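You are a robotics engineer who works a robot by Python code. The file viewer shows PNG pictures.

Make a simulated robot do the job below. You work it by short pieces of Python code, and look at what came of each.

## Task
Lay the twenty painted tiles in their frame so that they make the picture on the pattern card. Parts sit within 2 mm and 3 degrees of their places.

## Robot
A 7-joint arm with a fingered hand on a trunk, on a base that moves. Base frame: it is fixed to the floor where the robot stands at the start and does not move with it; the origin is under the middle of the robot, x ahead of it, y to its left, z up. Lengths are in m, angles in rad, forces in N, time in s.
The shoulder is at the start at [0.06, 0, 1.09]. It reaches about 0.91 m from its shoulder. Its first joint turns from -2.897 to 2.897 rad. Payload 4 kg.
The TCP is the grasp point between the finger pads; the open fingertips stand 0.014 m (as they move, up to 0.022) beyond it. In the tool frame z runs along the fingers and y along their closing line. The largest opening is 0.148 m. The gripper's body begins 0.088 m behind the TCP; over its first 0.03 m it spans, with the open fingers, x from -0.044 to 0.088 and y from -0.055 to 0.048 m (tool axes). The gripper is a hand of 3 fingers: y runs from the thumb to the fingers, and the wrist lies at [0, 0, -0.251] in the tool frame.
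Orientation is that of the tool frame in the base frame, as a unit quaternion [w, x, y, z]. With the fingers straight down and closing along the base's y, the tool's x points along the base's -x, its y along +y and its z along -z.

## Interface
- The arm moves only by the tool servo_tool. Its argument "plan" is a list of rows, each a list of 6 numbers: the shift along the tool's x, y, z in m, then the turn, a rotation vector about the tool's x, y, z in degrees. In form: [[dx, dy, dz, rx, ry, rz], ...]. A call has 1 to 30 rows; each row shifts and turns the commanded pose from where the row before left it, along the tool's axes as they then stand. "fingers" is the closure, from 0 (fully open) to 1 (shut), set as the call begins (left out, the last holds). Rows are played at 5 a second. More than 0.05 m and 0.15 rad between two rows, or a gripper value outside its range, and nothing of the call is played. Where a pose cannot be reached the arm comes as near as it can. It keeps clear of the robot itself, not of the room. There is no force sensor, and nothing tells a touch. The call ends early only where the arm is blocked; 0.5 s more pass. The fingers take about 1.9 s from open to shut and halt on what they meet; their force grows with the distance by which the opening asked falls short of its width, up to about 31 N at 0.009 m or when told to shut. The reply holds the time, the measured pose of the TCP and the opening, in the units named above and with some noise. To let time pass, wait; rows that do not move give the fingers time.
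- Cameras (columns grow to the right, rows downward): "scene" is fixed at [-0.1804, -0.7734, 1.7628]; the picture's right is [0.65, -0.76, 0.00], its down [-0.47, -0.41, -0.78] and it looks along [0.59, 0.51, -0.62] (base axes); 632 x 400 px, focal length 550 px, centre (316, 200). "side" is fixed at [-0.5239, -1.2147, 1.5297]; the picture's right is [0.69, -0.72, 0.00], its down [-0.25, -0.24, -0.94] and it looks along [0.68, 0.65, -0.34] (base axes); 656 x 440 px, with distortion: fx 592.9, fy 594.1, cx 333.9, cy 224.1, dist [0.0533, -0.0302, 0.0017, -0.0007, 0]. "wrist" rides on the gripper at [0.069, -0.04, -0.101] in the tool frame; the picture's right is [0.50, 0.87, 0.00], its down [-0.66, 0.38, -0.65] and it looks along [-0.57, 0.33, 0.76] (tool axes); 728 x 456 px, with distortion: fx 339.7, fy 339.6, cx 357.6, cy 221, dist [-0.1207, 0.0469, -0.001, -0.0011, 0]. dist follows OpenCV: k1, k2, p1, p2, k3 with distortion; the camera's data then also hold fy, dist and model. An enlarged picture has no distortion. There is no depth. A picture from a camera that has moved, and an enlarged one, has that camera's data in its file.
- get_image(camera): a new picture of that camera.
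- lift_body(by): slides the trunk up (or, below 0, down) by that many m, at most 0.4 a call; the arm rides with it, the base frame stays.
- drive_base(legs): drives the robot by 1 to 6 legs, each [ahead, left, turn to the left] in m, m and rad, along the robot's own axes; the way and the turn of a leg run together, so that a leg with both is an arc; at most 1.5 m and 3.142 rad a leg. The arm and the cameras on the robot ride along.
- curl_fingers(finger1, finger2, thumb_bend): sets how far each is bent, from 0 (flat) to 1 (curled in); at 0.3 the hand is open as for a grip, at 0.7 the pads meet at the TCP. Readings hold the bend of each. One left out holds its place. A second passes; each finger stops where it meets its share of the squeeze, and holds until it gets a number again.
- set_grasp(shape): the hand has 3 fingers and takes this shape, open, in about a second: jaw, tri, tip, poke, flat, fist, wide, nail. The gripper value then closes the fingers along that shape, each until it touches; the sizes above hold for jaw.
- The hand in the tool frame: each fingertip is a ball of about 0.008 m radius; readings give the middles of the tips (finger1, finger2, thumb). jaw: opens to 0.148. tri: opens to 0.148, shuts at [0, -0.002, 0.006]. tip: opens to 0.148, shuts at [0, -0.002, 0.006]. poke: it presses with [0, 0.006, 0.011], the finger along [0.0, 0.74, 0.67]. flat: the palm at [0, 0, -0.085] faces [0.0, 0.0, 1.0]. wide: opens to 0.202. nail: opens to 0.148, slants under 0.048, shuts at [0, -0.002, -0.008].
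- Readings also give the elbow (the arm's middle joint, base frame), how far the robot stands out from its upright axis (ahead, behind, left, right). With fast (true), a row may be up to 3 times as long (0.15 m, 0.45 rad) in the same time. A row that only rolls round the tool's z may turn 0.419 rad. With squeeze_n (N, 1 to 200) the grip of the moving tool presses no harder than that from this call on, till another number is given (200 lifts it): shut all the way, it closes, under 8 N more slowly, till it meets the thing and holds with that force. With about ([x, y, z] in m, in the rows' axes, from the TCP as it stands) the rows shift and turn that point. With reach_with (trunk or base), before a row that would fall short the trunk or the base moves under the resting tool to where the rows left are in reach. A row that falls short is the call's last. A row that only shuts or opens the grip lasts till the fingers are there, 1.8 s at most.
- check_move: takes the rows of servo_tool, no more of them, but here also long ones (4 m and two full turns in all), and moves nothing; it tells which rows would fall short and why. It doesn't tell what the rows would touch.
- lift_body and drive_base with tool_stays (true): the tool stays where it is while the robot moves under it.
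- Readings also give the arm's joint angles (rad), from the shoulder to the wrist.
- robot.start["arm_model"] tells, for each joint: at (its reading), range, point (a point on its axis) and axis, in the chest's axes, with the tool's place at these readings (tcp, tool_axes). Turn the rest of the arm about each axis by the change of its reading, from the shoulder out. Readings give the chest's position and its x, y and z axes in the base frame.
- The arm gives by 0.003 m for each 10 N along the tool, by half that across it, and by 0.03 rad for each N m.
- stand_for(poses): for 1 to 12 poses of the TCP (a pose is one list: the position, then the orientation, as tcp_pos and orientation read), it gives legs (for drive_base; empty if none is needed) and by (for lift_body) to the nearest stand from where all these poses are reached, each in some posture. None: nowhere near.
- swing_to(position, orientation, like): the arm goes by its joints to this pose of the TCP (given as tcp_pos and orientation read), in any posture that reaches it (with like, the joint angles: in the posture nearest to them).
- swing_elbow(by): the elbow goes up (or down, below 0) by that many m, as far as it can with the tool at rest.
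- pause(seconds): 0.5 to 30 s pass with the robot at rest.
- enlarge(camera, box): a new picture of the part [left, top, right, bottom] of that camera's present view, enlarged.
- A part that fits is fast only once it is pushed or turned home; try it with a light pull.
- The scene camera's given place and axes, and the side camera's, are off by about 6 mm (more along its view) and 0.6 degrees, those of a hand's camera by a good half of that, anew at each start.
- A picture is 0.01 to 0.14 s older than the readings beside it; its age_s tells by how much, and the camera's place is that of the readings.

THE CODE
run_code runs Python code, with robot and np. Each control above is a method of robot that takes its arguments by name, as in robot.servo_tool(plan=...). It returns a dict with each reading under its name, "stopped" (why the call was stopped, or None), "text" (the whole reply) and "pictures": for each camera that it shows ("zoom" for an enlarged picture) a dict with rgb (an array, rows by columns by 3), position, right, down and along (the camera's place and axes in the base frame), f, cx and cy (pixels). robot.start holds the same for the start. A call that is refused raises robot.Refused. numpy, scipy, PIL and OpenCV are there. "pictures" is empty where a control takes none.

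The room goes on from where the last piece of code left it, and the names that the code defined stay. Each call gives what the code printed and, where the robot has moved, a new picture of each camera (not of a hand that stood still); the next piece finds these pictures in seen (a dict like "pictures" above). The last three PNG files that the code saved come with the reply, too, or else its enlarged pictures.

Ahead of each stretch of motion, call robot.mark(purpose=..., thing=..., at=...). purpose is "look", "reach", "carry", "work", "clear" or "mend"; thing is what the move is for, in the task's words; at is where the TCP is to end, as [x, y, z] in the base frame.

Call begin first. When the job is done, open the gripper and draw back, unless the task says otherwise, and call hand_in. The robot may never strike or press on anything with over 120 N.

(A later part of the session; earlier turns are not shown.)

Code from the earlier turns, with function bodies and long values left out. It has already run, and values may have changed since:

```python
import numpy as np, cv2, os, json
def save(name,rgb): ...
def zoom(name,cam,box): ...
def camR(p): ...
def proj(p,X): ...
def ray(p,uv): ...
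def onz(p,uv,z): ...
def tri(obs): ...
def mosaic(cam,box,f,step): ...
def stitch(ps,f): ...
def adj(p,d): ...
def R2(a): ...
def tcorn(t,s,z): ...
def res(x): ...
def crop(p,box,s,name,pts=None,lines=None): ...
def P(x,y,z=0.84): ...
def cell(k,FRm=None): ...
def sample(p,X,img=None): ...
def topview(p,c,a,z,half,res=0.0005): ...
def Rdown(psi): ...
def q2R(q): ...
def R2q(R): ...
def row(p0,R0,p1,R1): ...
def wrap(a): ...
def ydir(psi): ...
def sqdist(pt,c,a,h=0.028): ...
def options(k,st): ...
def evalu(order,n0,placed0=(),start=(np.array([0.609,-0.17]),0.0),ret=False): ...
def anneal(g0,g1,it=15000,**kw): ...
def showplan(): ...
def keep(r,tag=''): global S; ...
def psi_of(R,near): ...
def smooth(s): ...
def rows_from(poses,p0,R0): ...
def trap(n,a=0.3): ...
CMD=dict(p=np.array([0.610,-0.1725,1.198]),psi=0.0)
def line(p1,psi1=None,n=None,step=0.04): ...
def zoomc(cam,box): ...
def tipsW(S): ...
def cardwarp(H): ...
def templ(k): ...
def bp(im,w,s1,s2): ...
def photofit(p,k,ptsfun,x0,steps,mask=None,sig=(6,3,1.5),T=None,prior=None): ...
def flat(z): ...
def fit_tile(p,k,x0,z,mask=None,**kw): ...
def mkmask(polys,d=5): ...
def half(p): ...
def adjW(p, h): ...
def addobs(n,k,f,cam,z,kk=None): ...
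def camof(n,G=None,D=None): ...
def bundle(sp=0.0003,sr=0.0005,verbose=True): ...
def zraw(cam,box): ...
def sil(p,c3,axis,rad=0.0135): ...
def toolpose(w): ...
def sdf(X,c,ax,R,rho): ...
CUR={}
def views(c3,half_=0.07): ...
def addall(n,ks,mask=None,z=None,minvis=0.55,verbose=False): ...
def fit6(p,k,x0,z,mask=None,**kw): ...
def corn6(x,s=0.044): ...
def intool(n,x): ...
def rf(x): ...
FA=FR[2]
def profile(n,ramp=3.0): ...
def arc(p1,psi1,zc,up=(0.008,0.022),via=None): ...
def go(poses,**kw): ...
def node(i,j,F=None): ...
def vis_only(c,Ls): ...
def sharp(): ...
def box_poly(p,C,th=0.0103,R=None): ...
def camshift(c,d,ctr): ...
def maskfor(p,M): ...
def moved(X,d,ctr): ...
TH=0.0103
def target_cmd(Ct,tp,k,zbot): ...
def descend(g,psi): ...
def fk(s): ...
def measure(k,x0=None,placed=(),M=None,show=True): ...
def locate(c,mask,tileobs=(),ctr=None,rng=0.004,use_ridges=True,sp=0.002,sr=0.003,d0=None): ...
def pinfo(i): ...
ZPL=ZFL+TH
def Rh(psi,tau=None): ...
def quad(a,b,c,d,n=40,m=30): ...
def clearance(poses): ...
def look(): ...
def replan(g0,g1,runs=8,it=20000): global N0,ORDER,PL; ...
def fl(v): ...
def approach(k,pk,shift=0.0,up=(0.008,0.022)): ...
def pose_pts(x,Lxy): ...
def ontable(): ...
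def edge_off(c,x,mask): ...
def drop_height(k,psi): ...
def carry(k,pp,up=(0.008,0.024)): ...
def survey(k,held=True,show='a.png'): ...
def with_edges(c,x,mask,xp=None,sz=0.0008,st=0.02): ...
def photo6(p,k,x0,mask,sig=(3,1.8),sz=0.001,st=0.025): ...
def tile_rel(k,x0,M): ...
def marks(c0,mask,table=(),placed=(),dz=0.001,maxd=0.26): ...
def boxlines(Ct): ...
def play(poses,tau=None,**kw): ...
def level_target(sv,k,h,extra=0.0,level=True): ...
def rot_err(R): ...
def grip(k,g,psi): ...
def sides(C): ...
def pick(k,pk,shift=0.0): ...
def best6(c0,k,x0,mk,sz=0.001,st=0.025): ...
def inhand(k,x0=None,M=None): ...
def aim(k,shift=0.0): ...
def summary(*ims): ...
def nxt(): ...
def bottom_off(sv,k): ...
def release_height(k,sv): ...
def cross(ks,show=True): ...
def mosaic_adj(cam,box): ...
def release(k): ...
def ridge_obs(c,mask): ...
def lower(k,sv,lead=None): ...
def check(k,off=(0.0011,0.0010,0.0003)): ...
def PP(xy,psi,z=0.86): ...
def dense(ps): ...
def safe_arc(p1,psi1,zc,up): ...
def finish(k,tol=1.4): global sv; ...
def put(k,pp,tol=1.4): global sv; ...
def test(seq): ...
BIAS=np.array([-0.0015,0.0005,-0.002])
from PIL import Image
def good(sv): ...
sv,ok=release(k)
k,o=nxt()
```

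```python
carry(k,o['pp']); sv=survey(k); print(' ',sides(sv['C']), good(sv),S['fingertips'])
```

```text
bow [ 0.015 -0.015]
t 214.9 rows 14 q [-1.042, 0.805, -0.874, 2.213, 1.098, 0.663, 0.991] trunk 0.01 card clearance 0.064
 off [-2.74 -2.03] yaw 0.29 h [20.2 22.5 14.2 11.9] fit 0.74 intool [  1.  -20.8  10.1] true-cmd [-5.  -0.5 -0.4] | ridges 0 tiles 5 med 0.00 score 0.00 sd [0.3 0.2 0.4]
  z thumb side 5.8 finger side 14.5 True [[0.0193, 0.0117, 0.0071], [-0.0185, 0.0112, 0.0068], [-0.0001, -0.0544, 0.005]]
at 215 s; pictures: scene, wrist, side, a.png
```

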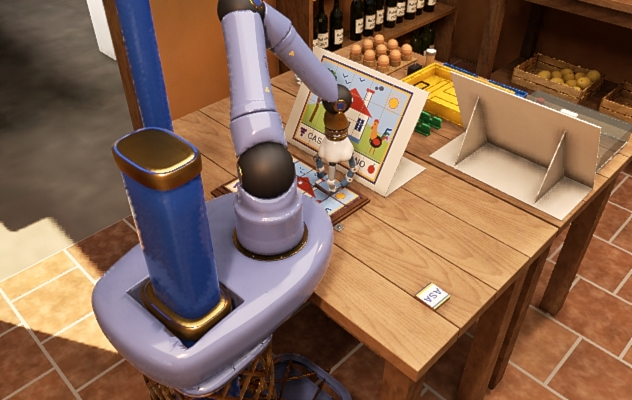

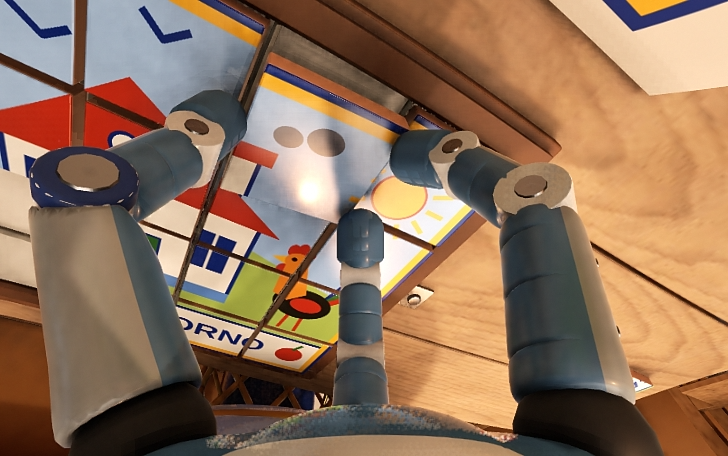

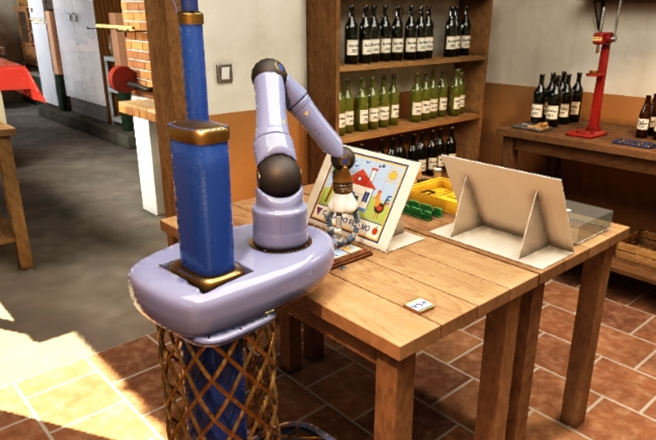

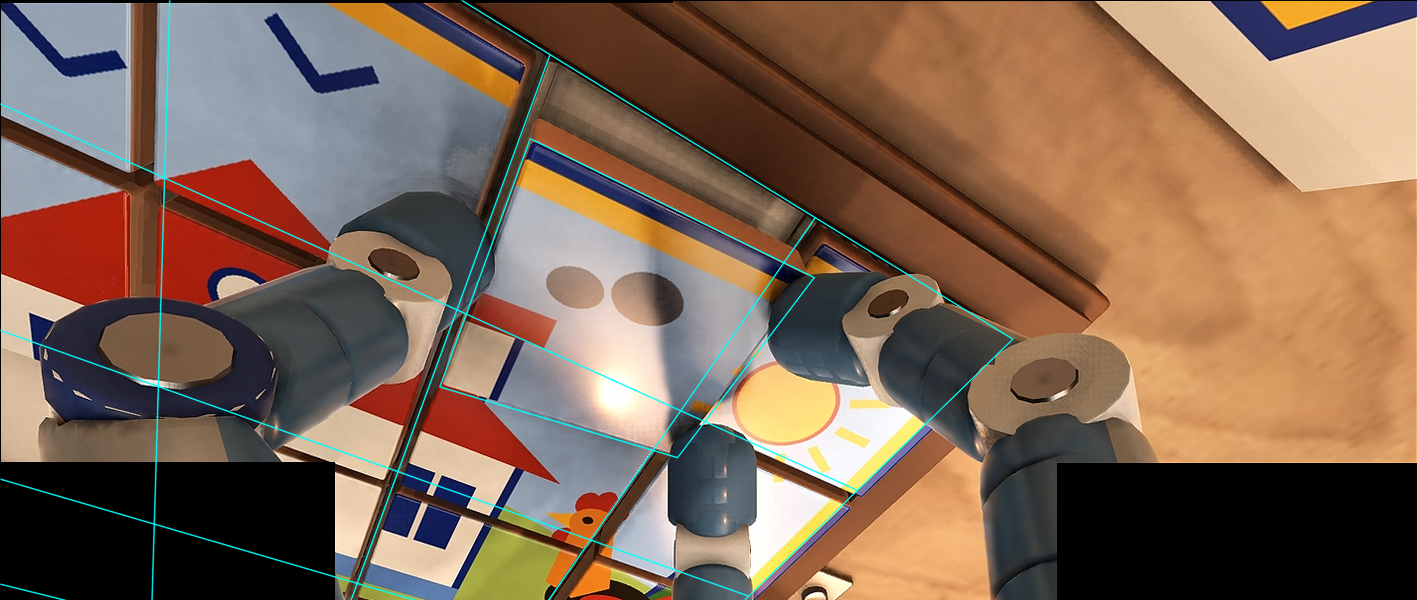

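```python
z=robot.enlarge(camera='wrist',box=[190,30,460,270])['pictures']['zoom']; Image.fromarray(z['rgb']).resize((z['rgb'].shape[1]*2,z['rgb'].shape[0]*2),Image.LANCZOS).save('a.png')
z2=robot.enlarge(camera='scene',box=[295,150,375,215])['pictures']['zoom']; Image.fromarray(z2['rgb']).resize((z2['rgb'].shape[1]*2,z2['rgb'].shape[0]*2),Image.LANCZOS).save('b.png')
z3=robot.enlarge(camera='side',box=[310,205,390,265])['pictures']['zoom']; Image.fromarray(z3['rgb']).resize((z3['rgb'].shape[1]*2,z3['rgb'].shape[0]*2),Image.LANCZOS).save('c.png')
```

```text
at 215 s; pictures: a.png, b.png, c.png
```

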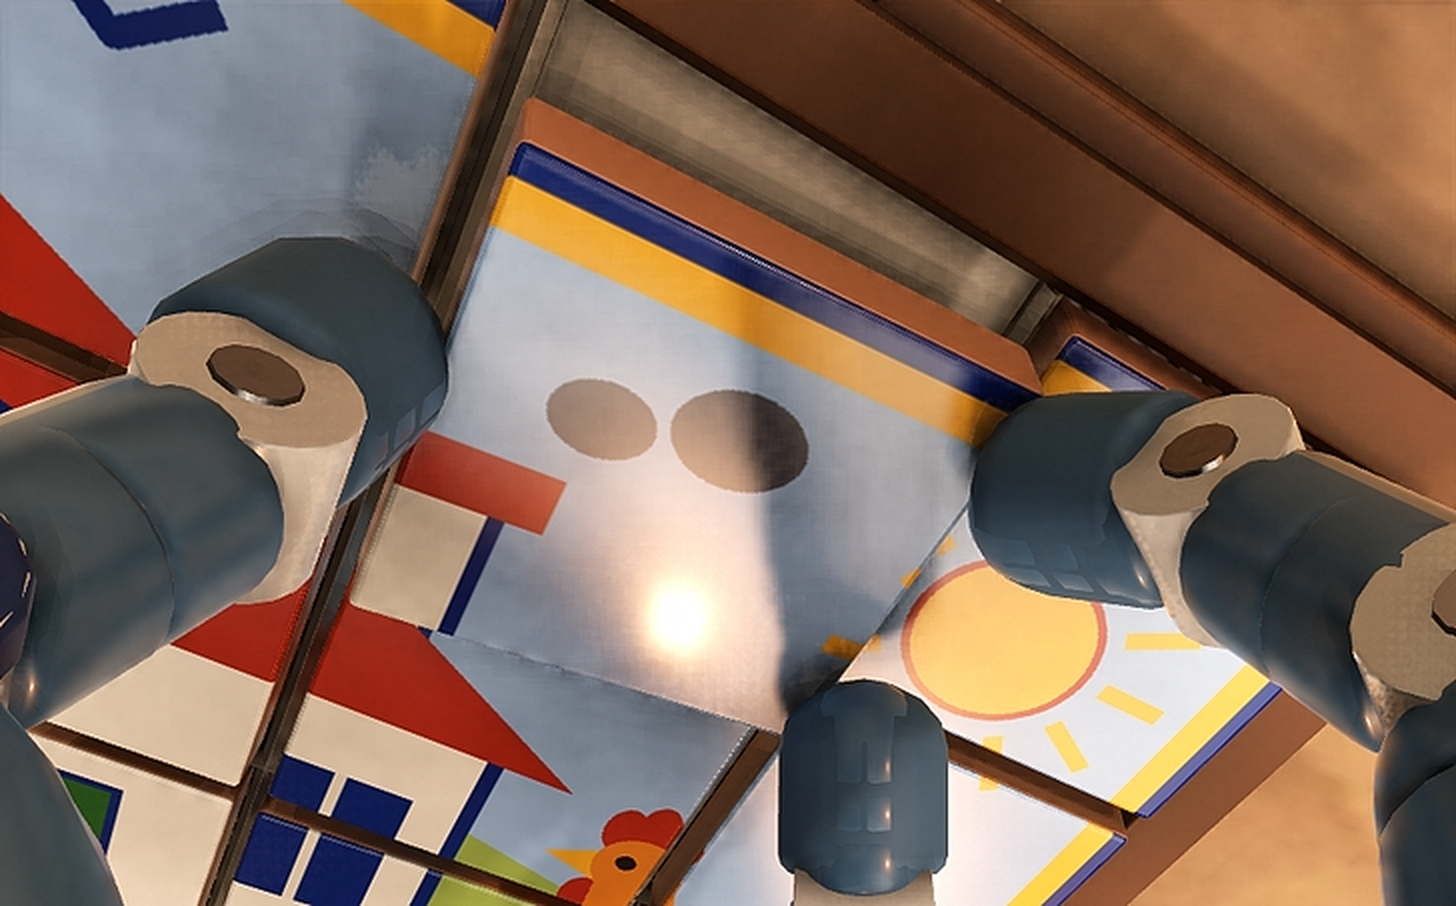

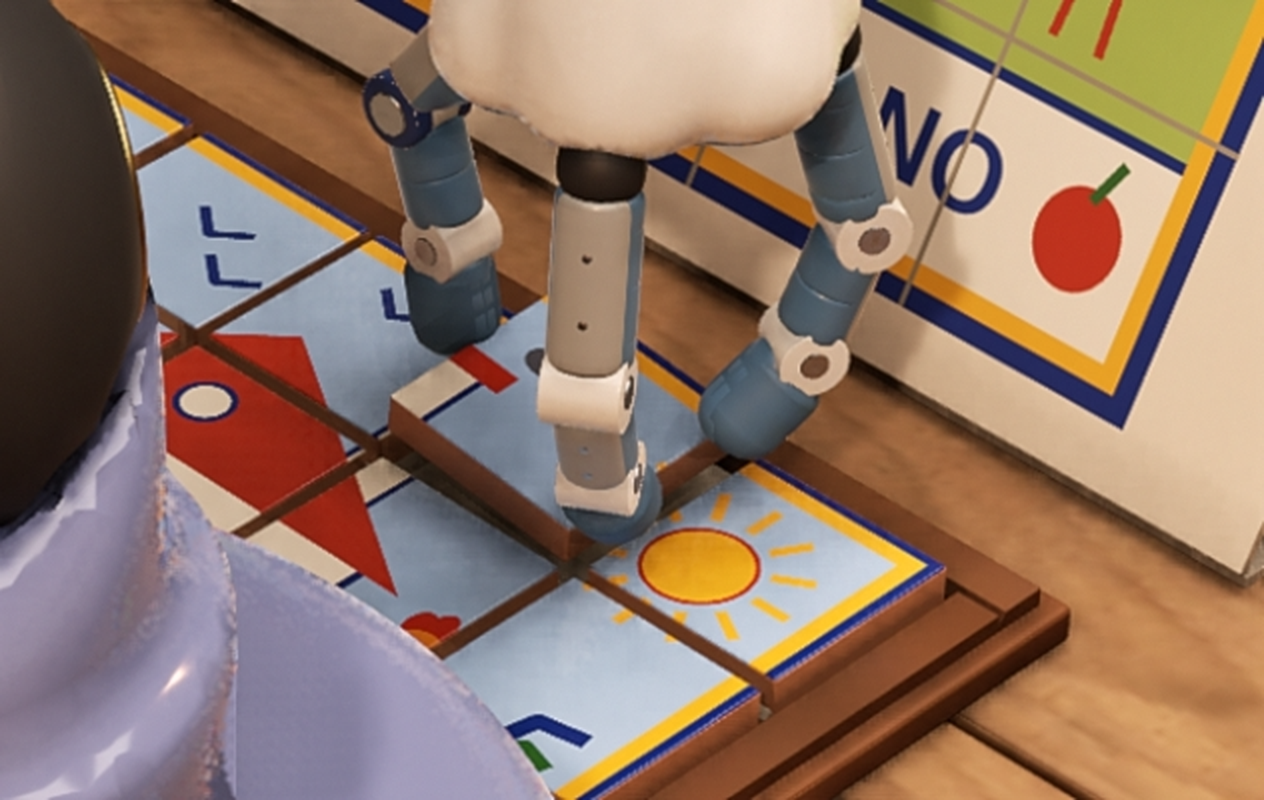

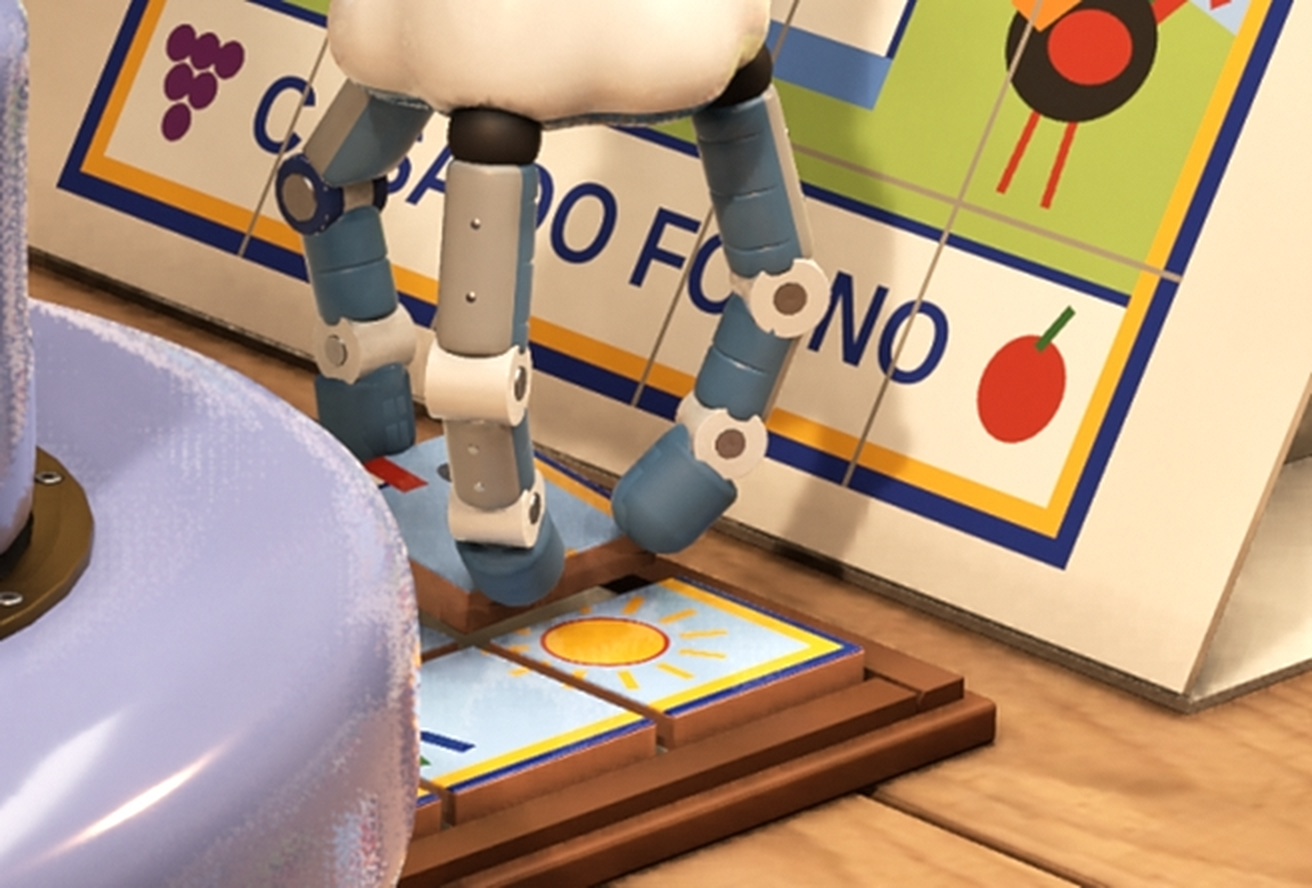

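```python
f,C,c0,mk=inhand(k)
print('plain',f['fit'],(C*1000).round(1))
def deglare(c0,mk,r=75):
    g=cv2.GaussianBlur(c0['rgb'].min(2).astype(np.float32),(0,0),6); m=np.zeros_like(mk); cv2.fillPoly(m,[proj(c0,corn6(f['x'],0.05)).astype(np.int32)],1)
    y,x=np.unravel_index(np.argmax(g*(m>0)),g.shape); m2=mk.copy(); cv2.circle(m2,(int(x),int(y)),r,0,-1); return m2,(x,y)
p,R=CUR['p'],CUR['R']
for r in (35,55,70):
    m2,xy=deglare(c0,mk,r); x=f['x'].copy()
    for it in range(3): g=photo6(c0,k,x,m2,sig=(3,1.8),sz=0.003,st=0.1); x=g['x']
    C2=(corn6(x,0.056)-p)@R; print(r,xy,'%.2f'%g['fit'],(C2*1000).round(1).tolist())
Ct=moved(corn6(x,0.056),sv['info']['d'],p)
nrm=np.cross(Ct[3]-Ct[0],Ct[1]-Ct[0]); nrm/=np.linalg.norm(nrm)*np.sign(nrm[2]); Cb=Ct-nrm*TH
def boxlines(Ct,Cb,off): return [Ct[[0,1,2,3,0]]+off,Cb[[0,1,2,3,0]]+off]+[np.array([a,b])+off for a,b in zip(Ct,Cb)]
za=zraw('scene',[305,163,365,203]); zb=zraw('side',[320,222,376,260])
ls=lambda off:[tcorn(np.r_[cell(kk)+np.array(off[:2]),FA],0.056,ZPL+off[2])[[0,1,2,3,0]] for kk in [(0,2),(0,4),(1,3),(1,4)]]
o1=np.array([0.0011,0.001,0.0003]); o2=np.array([0.0015,0.0013,0.0003])
_=crop(za,(0,0,632,400),2,'a.png',lines=boxlines(Ct,Cb,o1)+ls(o1)); _=crop(zb,(0,0,656,440),2,'b.png',lines=boxlines(Ct,Cb,o2)+ls(o2))
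_=crop(c0,(400,80,880,520),2.4,'c.png',lines=boxlines(corn6(x,0.056),corn6(x,0.056)-nrm*TH,0))
```

```text
plain 0.7526126 [[-27.4 -48.3   7.2]
 [ 28.5 -48.6   5.1]
 [ 29.1   6.8  13.6]
 [-26.9   7.   15.7]]
35 (np.int64(616), np.int64(390)) 0.75 [[-28.9, -48.2, 8.6], [27.0, -47.8, 8.2], [26.7, 7.3, 18.2], [-29.2, 6.9, 18.5]]
55 (np.int64(616), np.int64(390)) 0.82 [[-28.1, -48.2, 8.1], [27.9, -48.3, 6.0], [28.3, 7.1, 14.4], [-27.7, 7.2, 16.5]]
70 (np.int64(616), np.int64(390)) 0.86 [[-28.2, -48.2, 8.1], [27.7, -48.2, 6.4], [28.0, 7.1, 14.9], [-27.9, 7.2, 16.6]]
at 215 s; pictures: a.png, b.png, c.png
```

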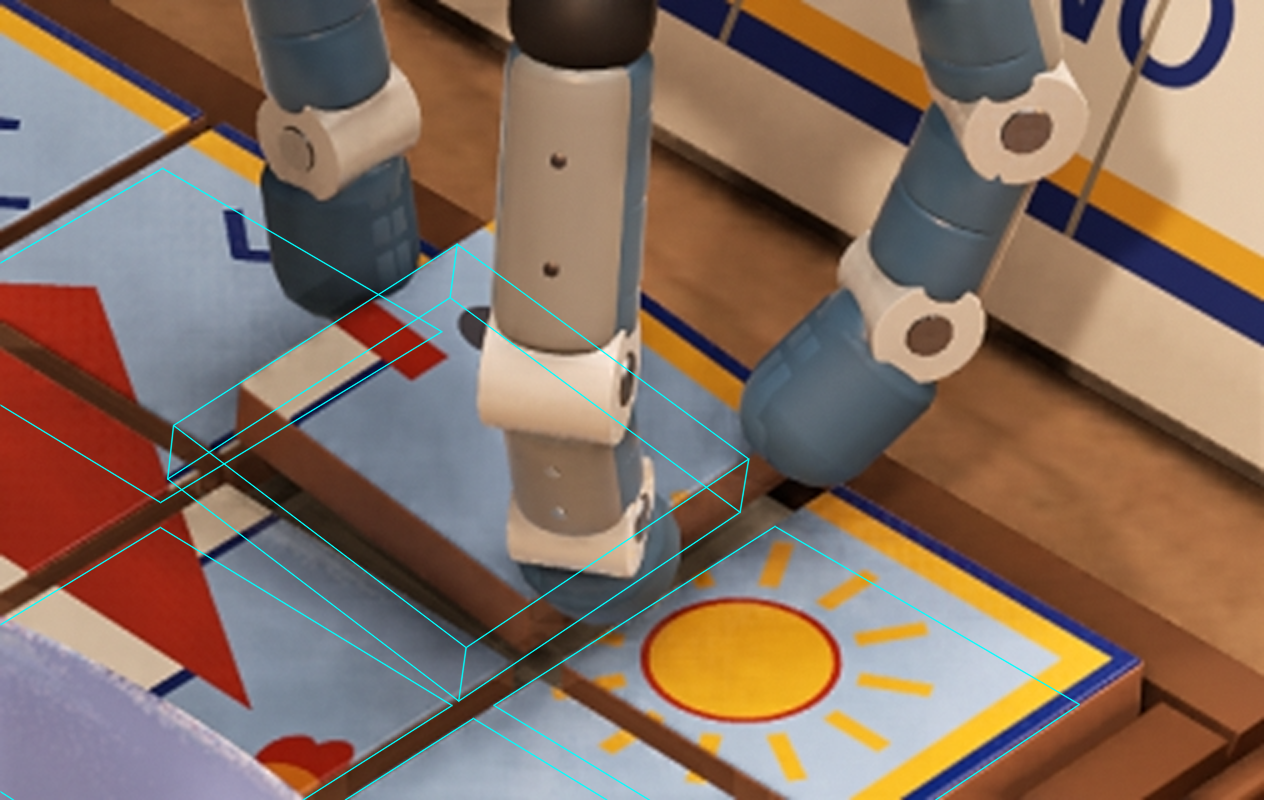

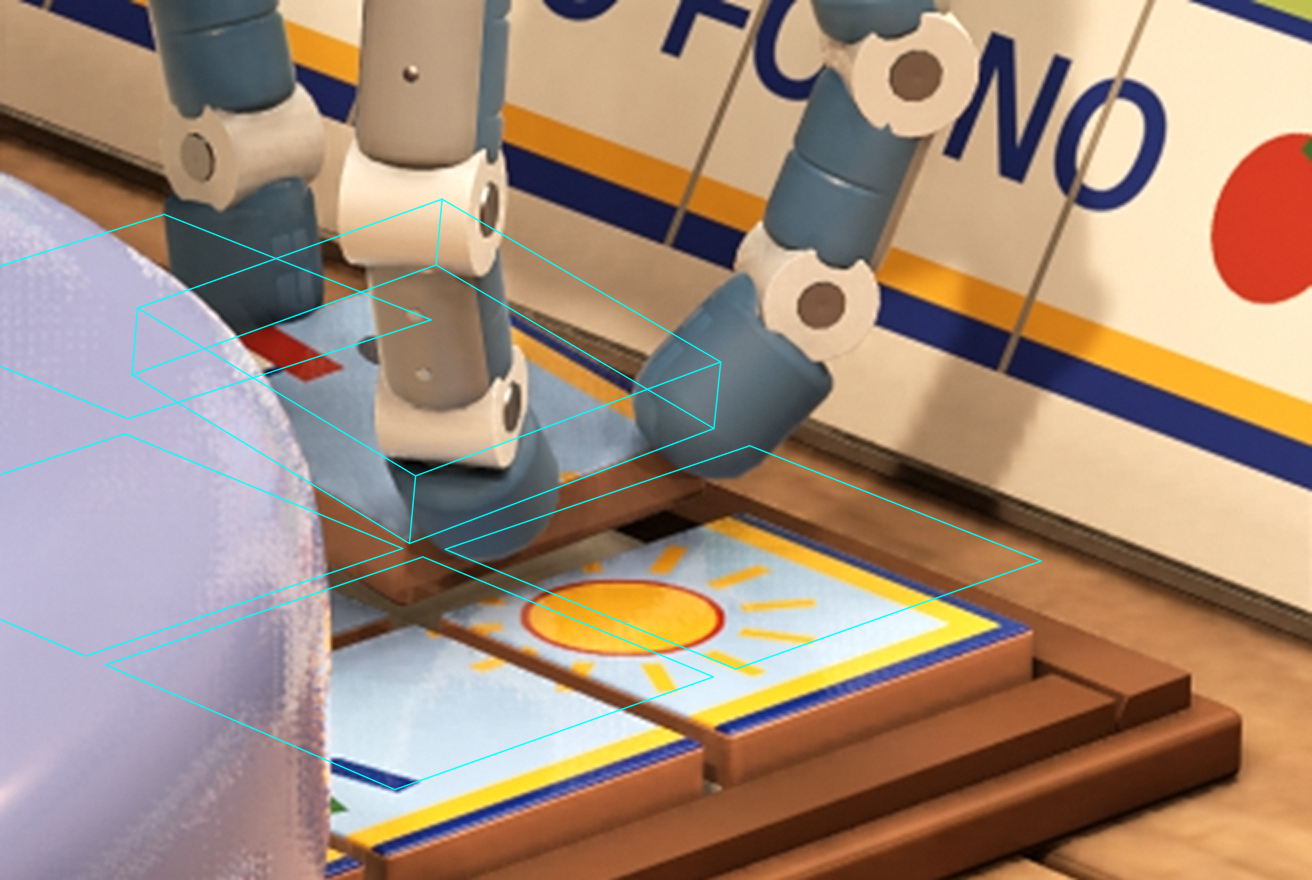

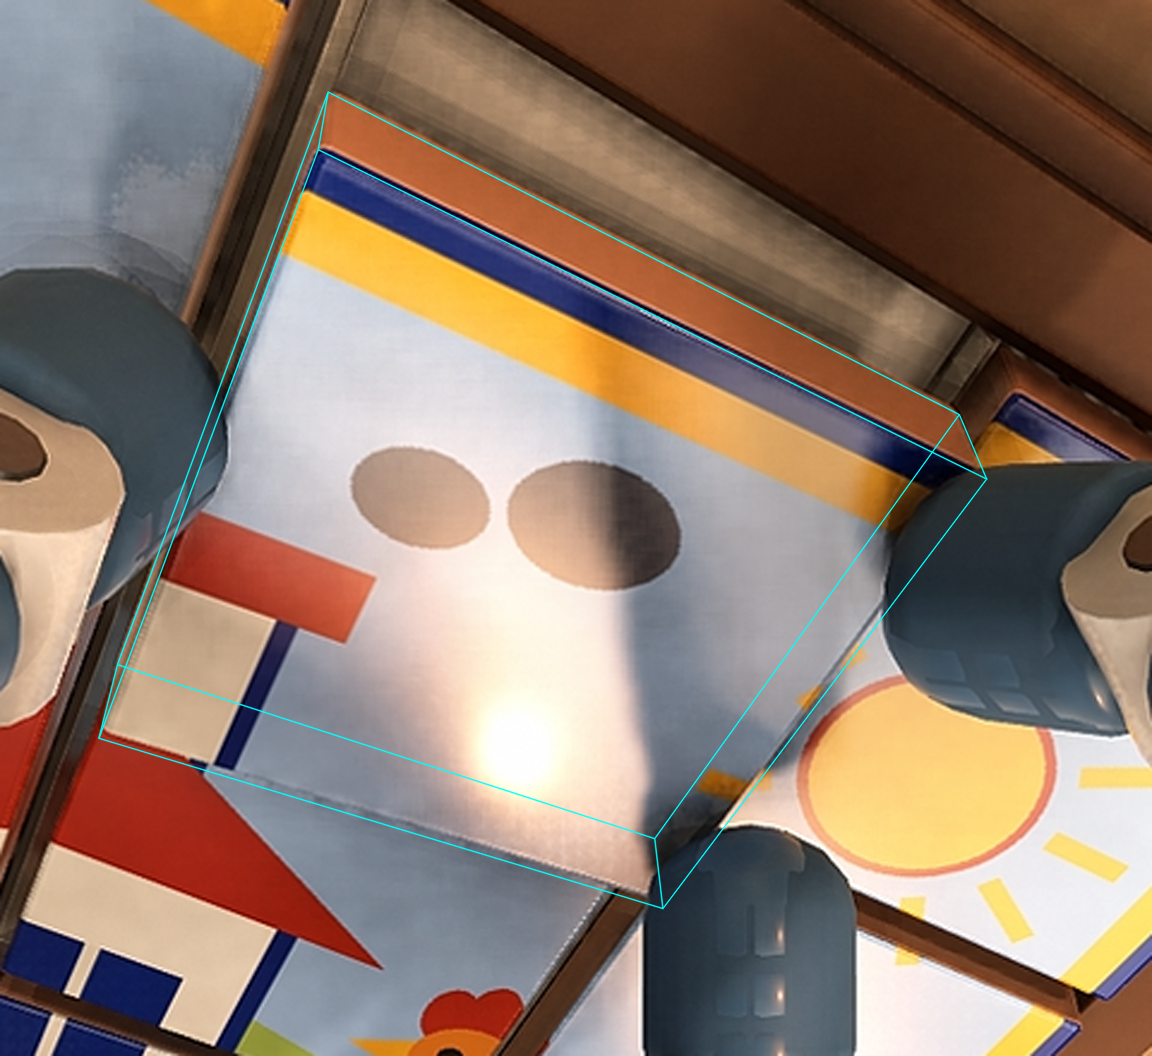

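```python
sv=survey(k)
def bottom(sv):
    Ct=sv['Ct']; n=np.cross(Ct[3]-Ct[0],Ct[1]-Ct[0]); n/=np.linalg.norm(n)*np.sign(n[2]); return Ct-n*TH,n
Cb,n=bottom(sv); y=ydir(CMD['psi'])
print('bottom corners rel. cell',((Cb[:,:2]-cell(k))@R2(FA)*1000).round(1).tolist(),((Cb[:,2]-ZPL+TH)*1000).round(1))
g,psi,tau=level_target(sv,k,0.0077,level=False); g[:2]+=0.5*TH*n[:2]+0.0011*y
print('step',((g-CMD['p'])*1000).round(1),np.degrees(psi-CMD['psi']))
assert good(sv) and np.linalg.norm((g-CMD['p'])[:2])<0.005
H=CMD['p'][2]-g[2]; play([(g+[0,0,H*s],psi) for s in (0.9,0.5,0.15,0)],tau=tau)
sv=survey(k,show='a.png'); Cb,n=bottom(sv)
print('bottom corners rel. cell',((Cb[:,:2]-cell(k))@R2(FA)*1000).round(1).tolist(),((Cb[:,2]-ZPL+TH)*1000).round(1),sides(sv['C']),S['fingertips'])
va,vb=views(np.r_[cell(k),ZPL],0.06)
_=crop(va,(0,0,632,400),2,'b.png',lines=boxlines(sv['Ct'],Cb,o1)+ls(o1)); _=crop(vb,(0,0,656,440),2,'c.png',lines=boxlines(sv['Ct'],Cb,o2)+ls(o2))
```

```text
off [-2.91 -2.04] yaw 0.34 h [19.9 22.  13.8 11.7] fit 0.75 intool [  0.8 -20.8  10.5] true-cmd [-5.  -0.5 -0.4] | ridges 0 tiles 5 med 0.00 score 0.00 sd [0.3 0.2 0.4]
bottom corners rel. cell [[-30.8, 27.0], [25.1, 27.3], [25.8, -28.1], [-30.2, -28.4]] [20.  22.1 13.9 11.9]
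step [ 2.4 -0.7 -9.1] -0.3390790706211137
 off [ 0.18 -2.85] yaw -0.15 h [10.4 11.3  4.   3. ] fit 0.76 intool [  0.7 -21.1  10.7] true-cmd [-4.5 -1.1 -0.7] | ridges 0 tiles 4 med 0.00 score 0.00 sd [0.3 0.2 0.4]
bottom corners rel. cell [[-27.6, 26.3], [28.4, 26.2], [28.3, -29.3], [-27.6, -29.2]] [10.5 11.4  4.1  3.1] z thumb side 6.8 finger side 14.5 [[0.0193, 0.0117, 0.0071], [-0.0186, 0.0113, 0.0067], [0.0004, -0.0549, 0.0049]]
at 216 s; pictures: scene, wrist, side, a.png, b.png, c.png
```

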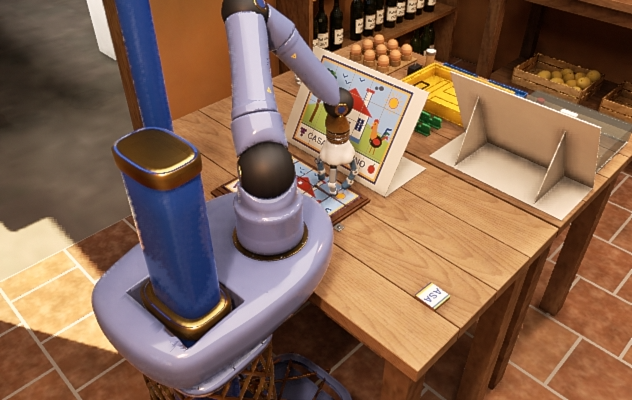

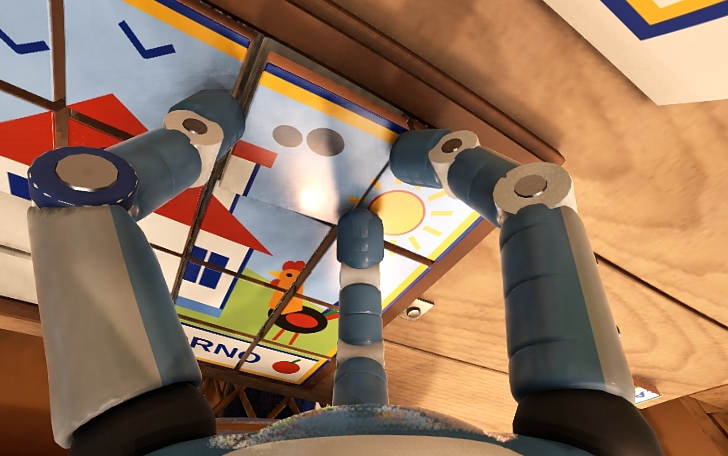

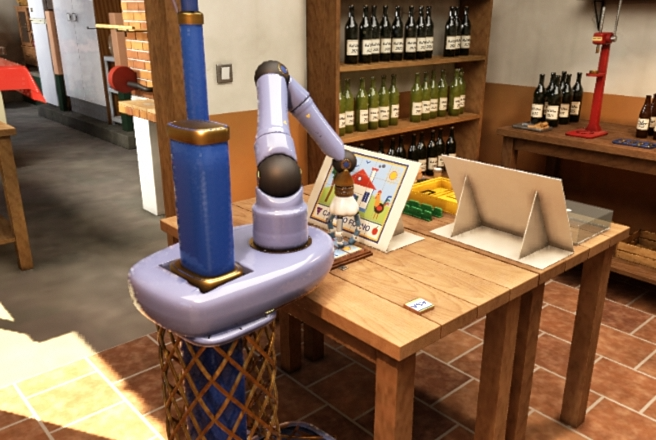

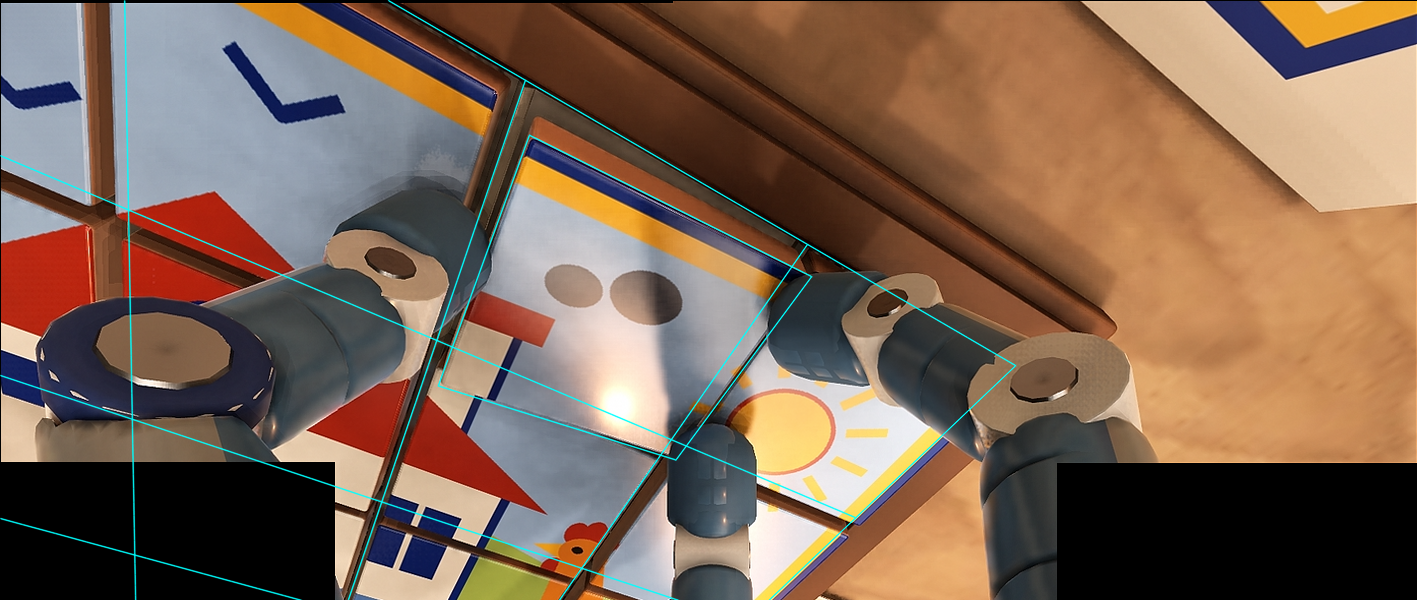

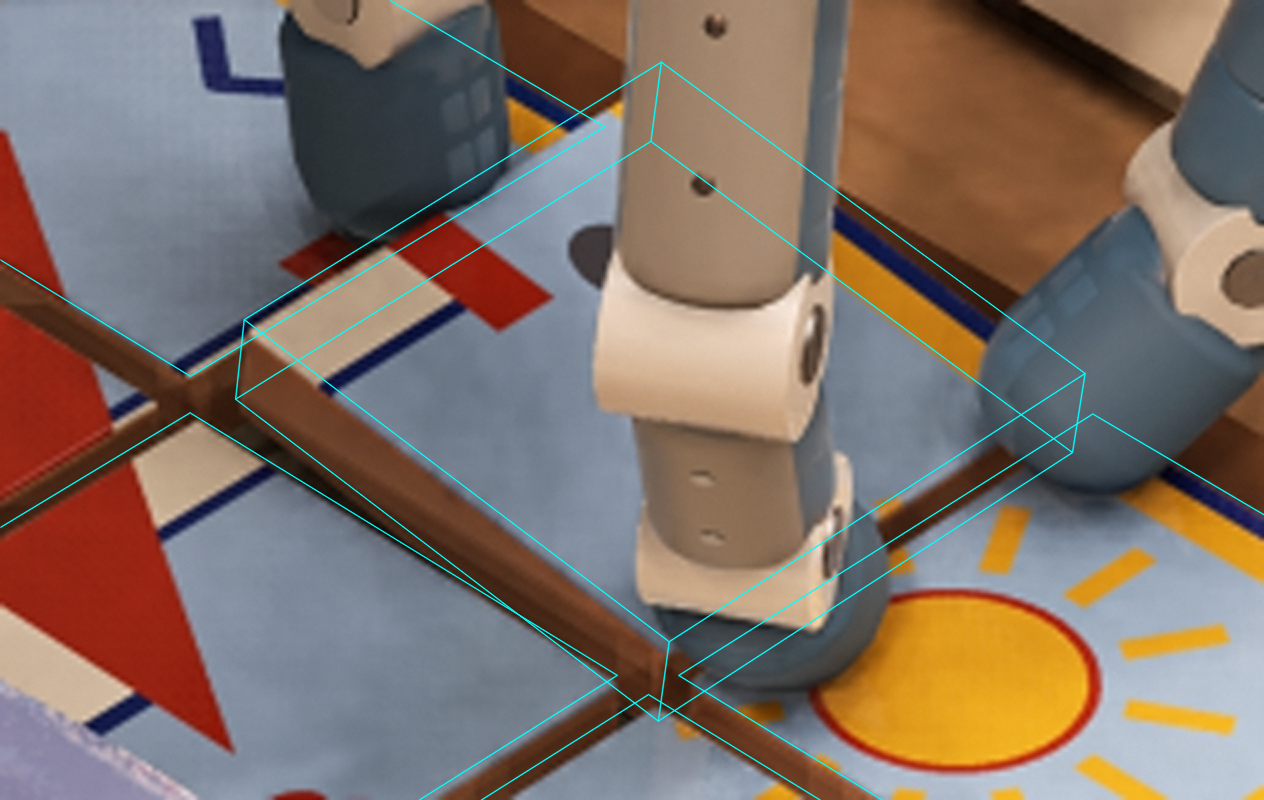

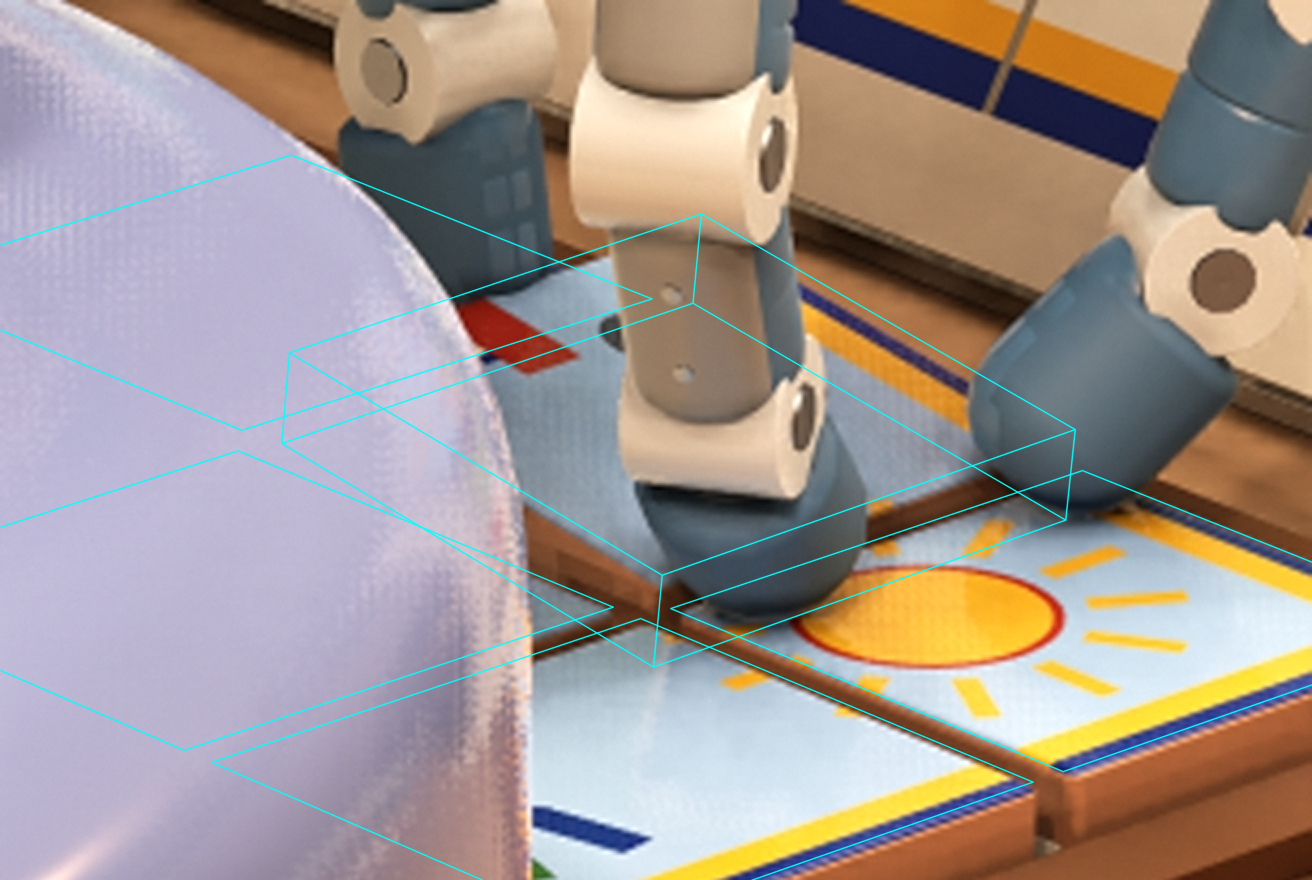

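```python
sv,ok=release(k)
va,vb=views(np.r_[cell(k),ZPL],0.06)
_=crop(va,(0,0,632,400),2,'a.png',lines=ls(o1)); _=crop(vb,(0,0,656,440),2,'b.png')
```

```text
release 217.2 [0.6, 0.6, 0.41] [[22.9, 13.1, 5.9], [-22.7, 12.7, 5.7], [0.1, -66.2, 6.0]]
 off [0.07 0.03] yaw 0.02 h [1.  1.  0.7 0.7] fit 0.92 intool [  0.7 -24.2  16.6] true-cmd [-4.6 -1.2 -1.1] | ridges 0 tiles 5 med 0.00 score 0.00 sd [0.2 0.2 0.3]
SEATED
at 217 s; pictures: scene, wrist, side, c.png, a.png, b.png
```

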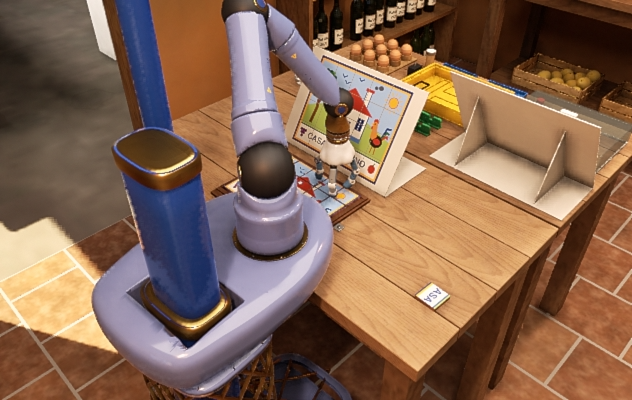

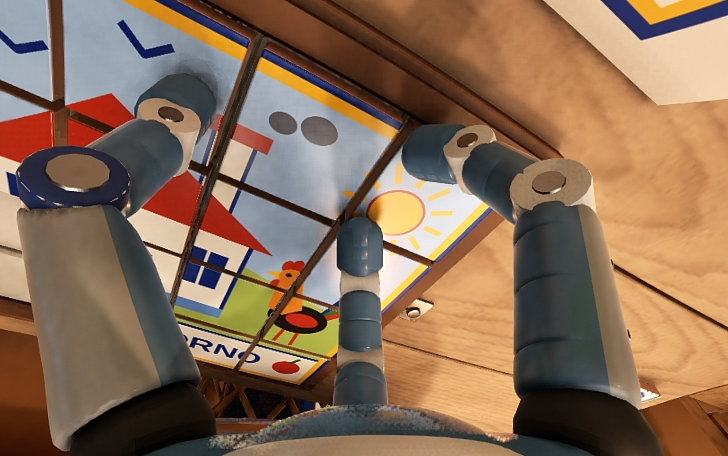

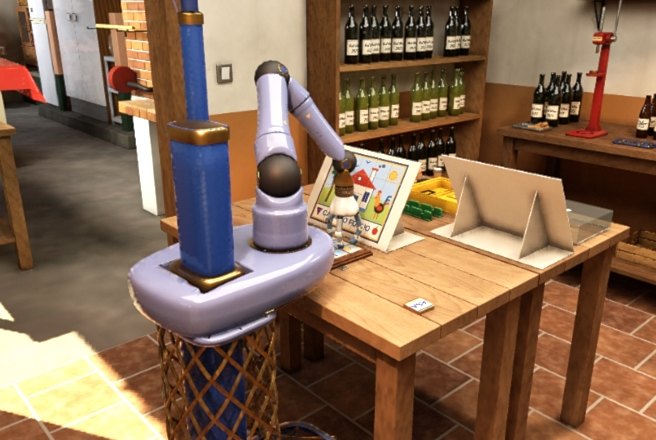

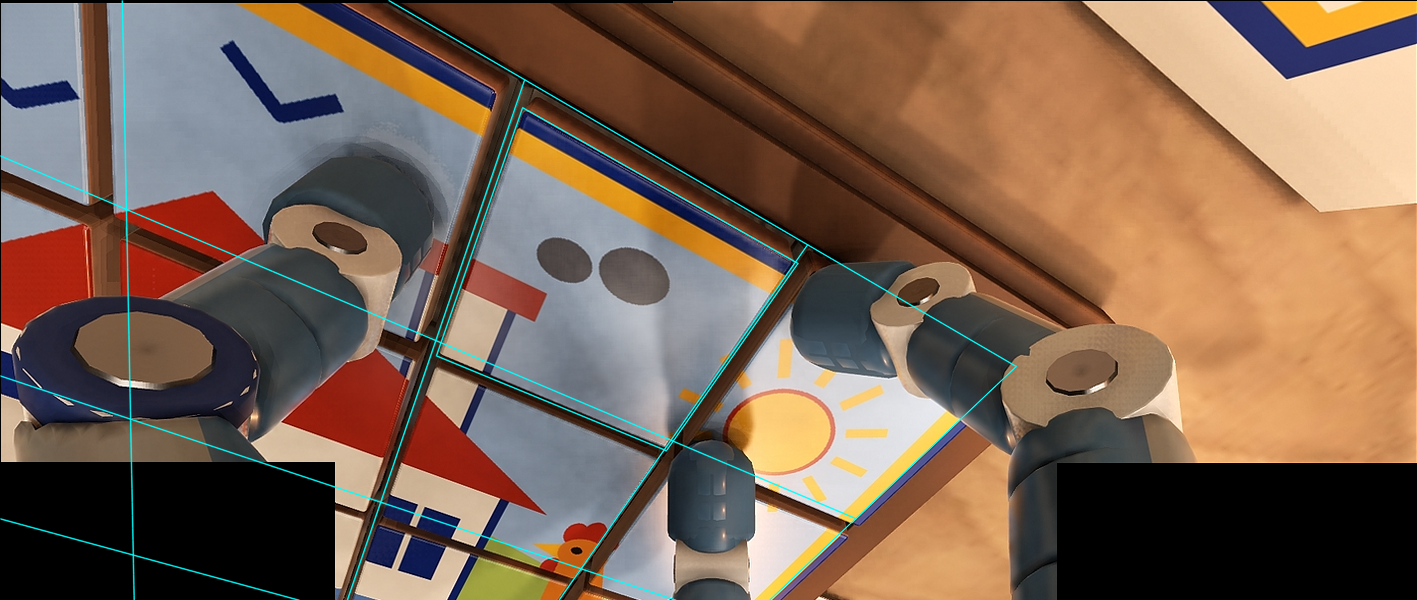

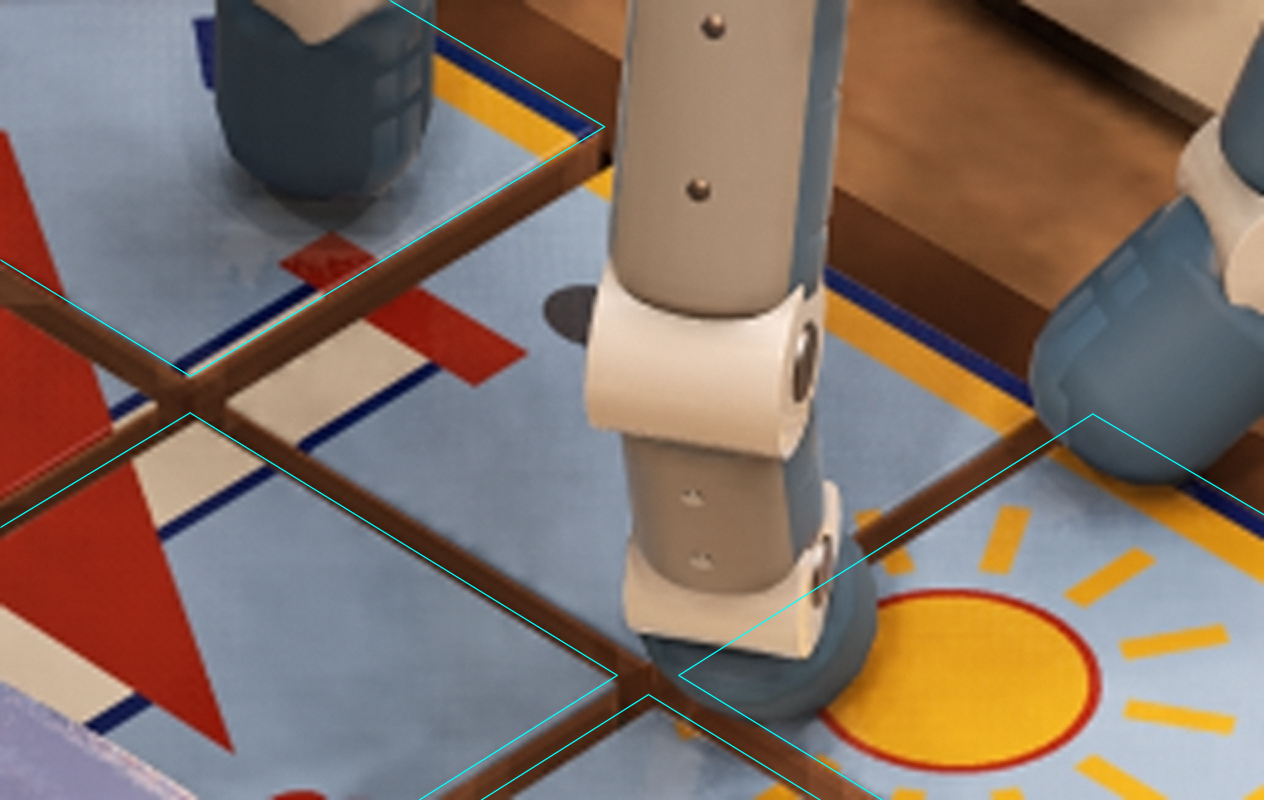

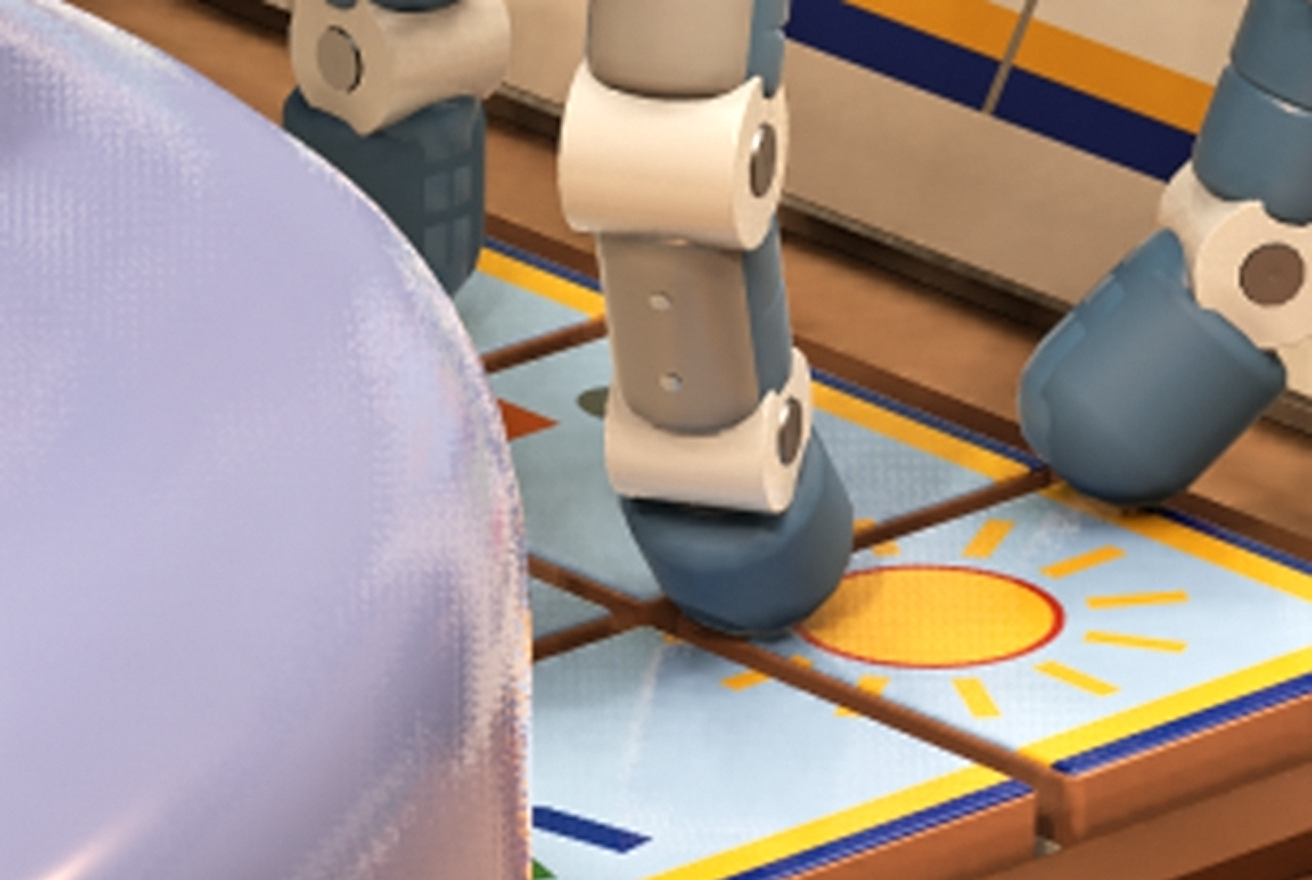

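```python
GRIPH=0.0066
k,o=nxt(); print(o); pick(k,o['pk'])
```

```text
next (3, 1) ASA tile stand 1 [-186.9918  -94.1254]
{'pk': np.float64(-3.2636231822247805), 'pp': np.float64(-1.6427982012058995), 'a': array([ 0.6049, -0.4551]), 'b': array([0.6054, 0.1206]), 'pen': 0, 'block': {(0, 3): np.float64(0.0013118084398186097)}, 'nb': [(2, 1), (4, 1)], 'kp': -1}
 bow [ 0.015 -0.   ]
t 220.5 rows 14 q [0.251, 0.873, -0.911, 2.157, 1.154, 0.721, -0.286] trunk 0.01 card clearance 0.062
aim: fit 0.86 own z 2.4 all z 1.9 n 0 step [  2.4   1.9 -25.5] turn 0.00 true-cmd [-4.  -1.4 -0.6] rot err [-0.16 -0.32 -0.02]
grip: tips [[19.1, 13.0, 7.2], [-19.2, 13.0, 6.1], [-0.3, -55.3, 5.9]] fit 0.70 tile in tool [  0.4 -21.5   6.8] z thumb side 6.3 finger side 7.3 tilt [0.5 0.1]
at 223 s; pictures: scene, wrist, side, a.png, b.png
```

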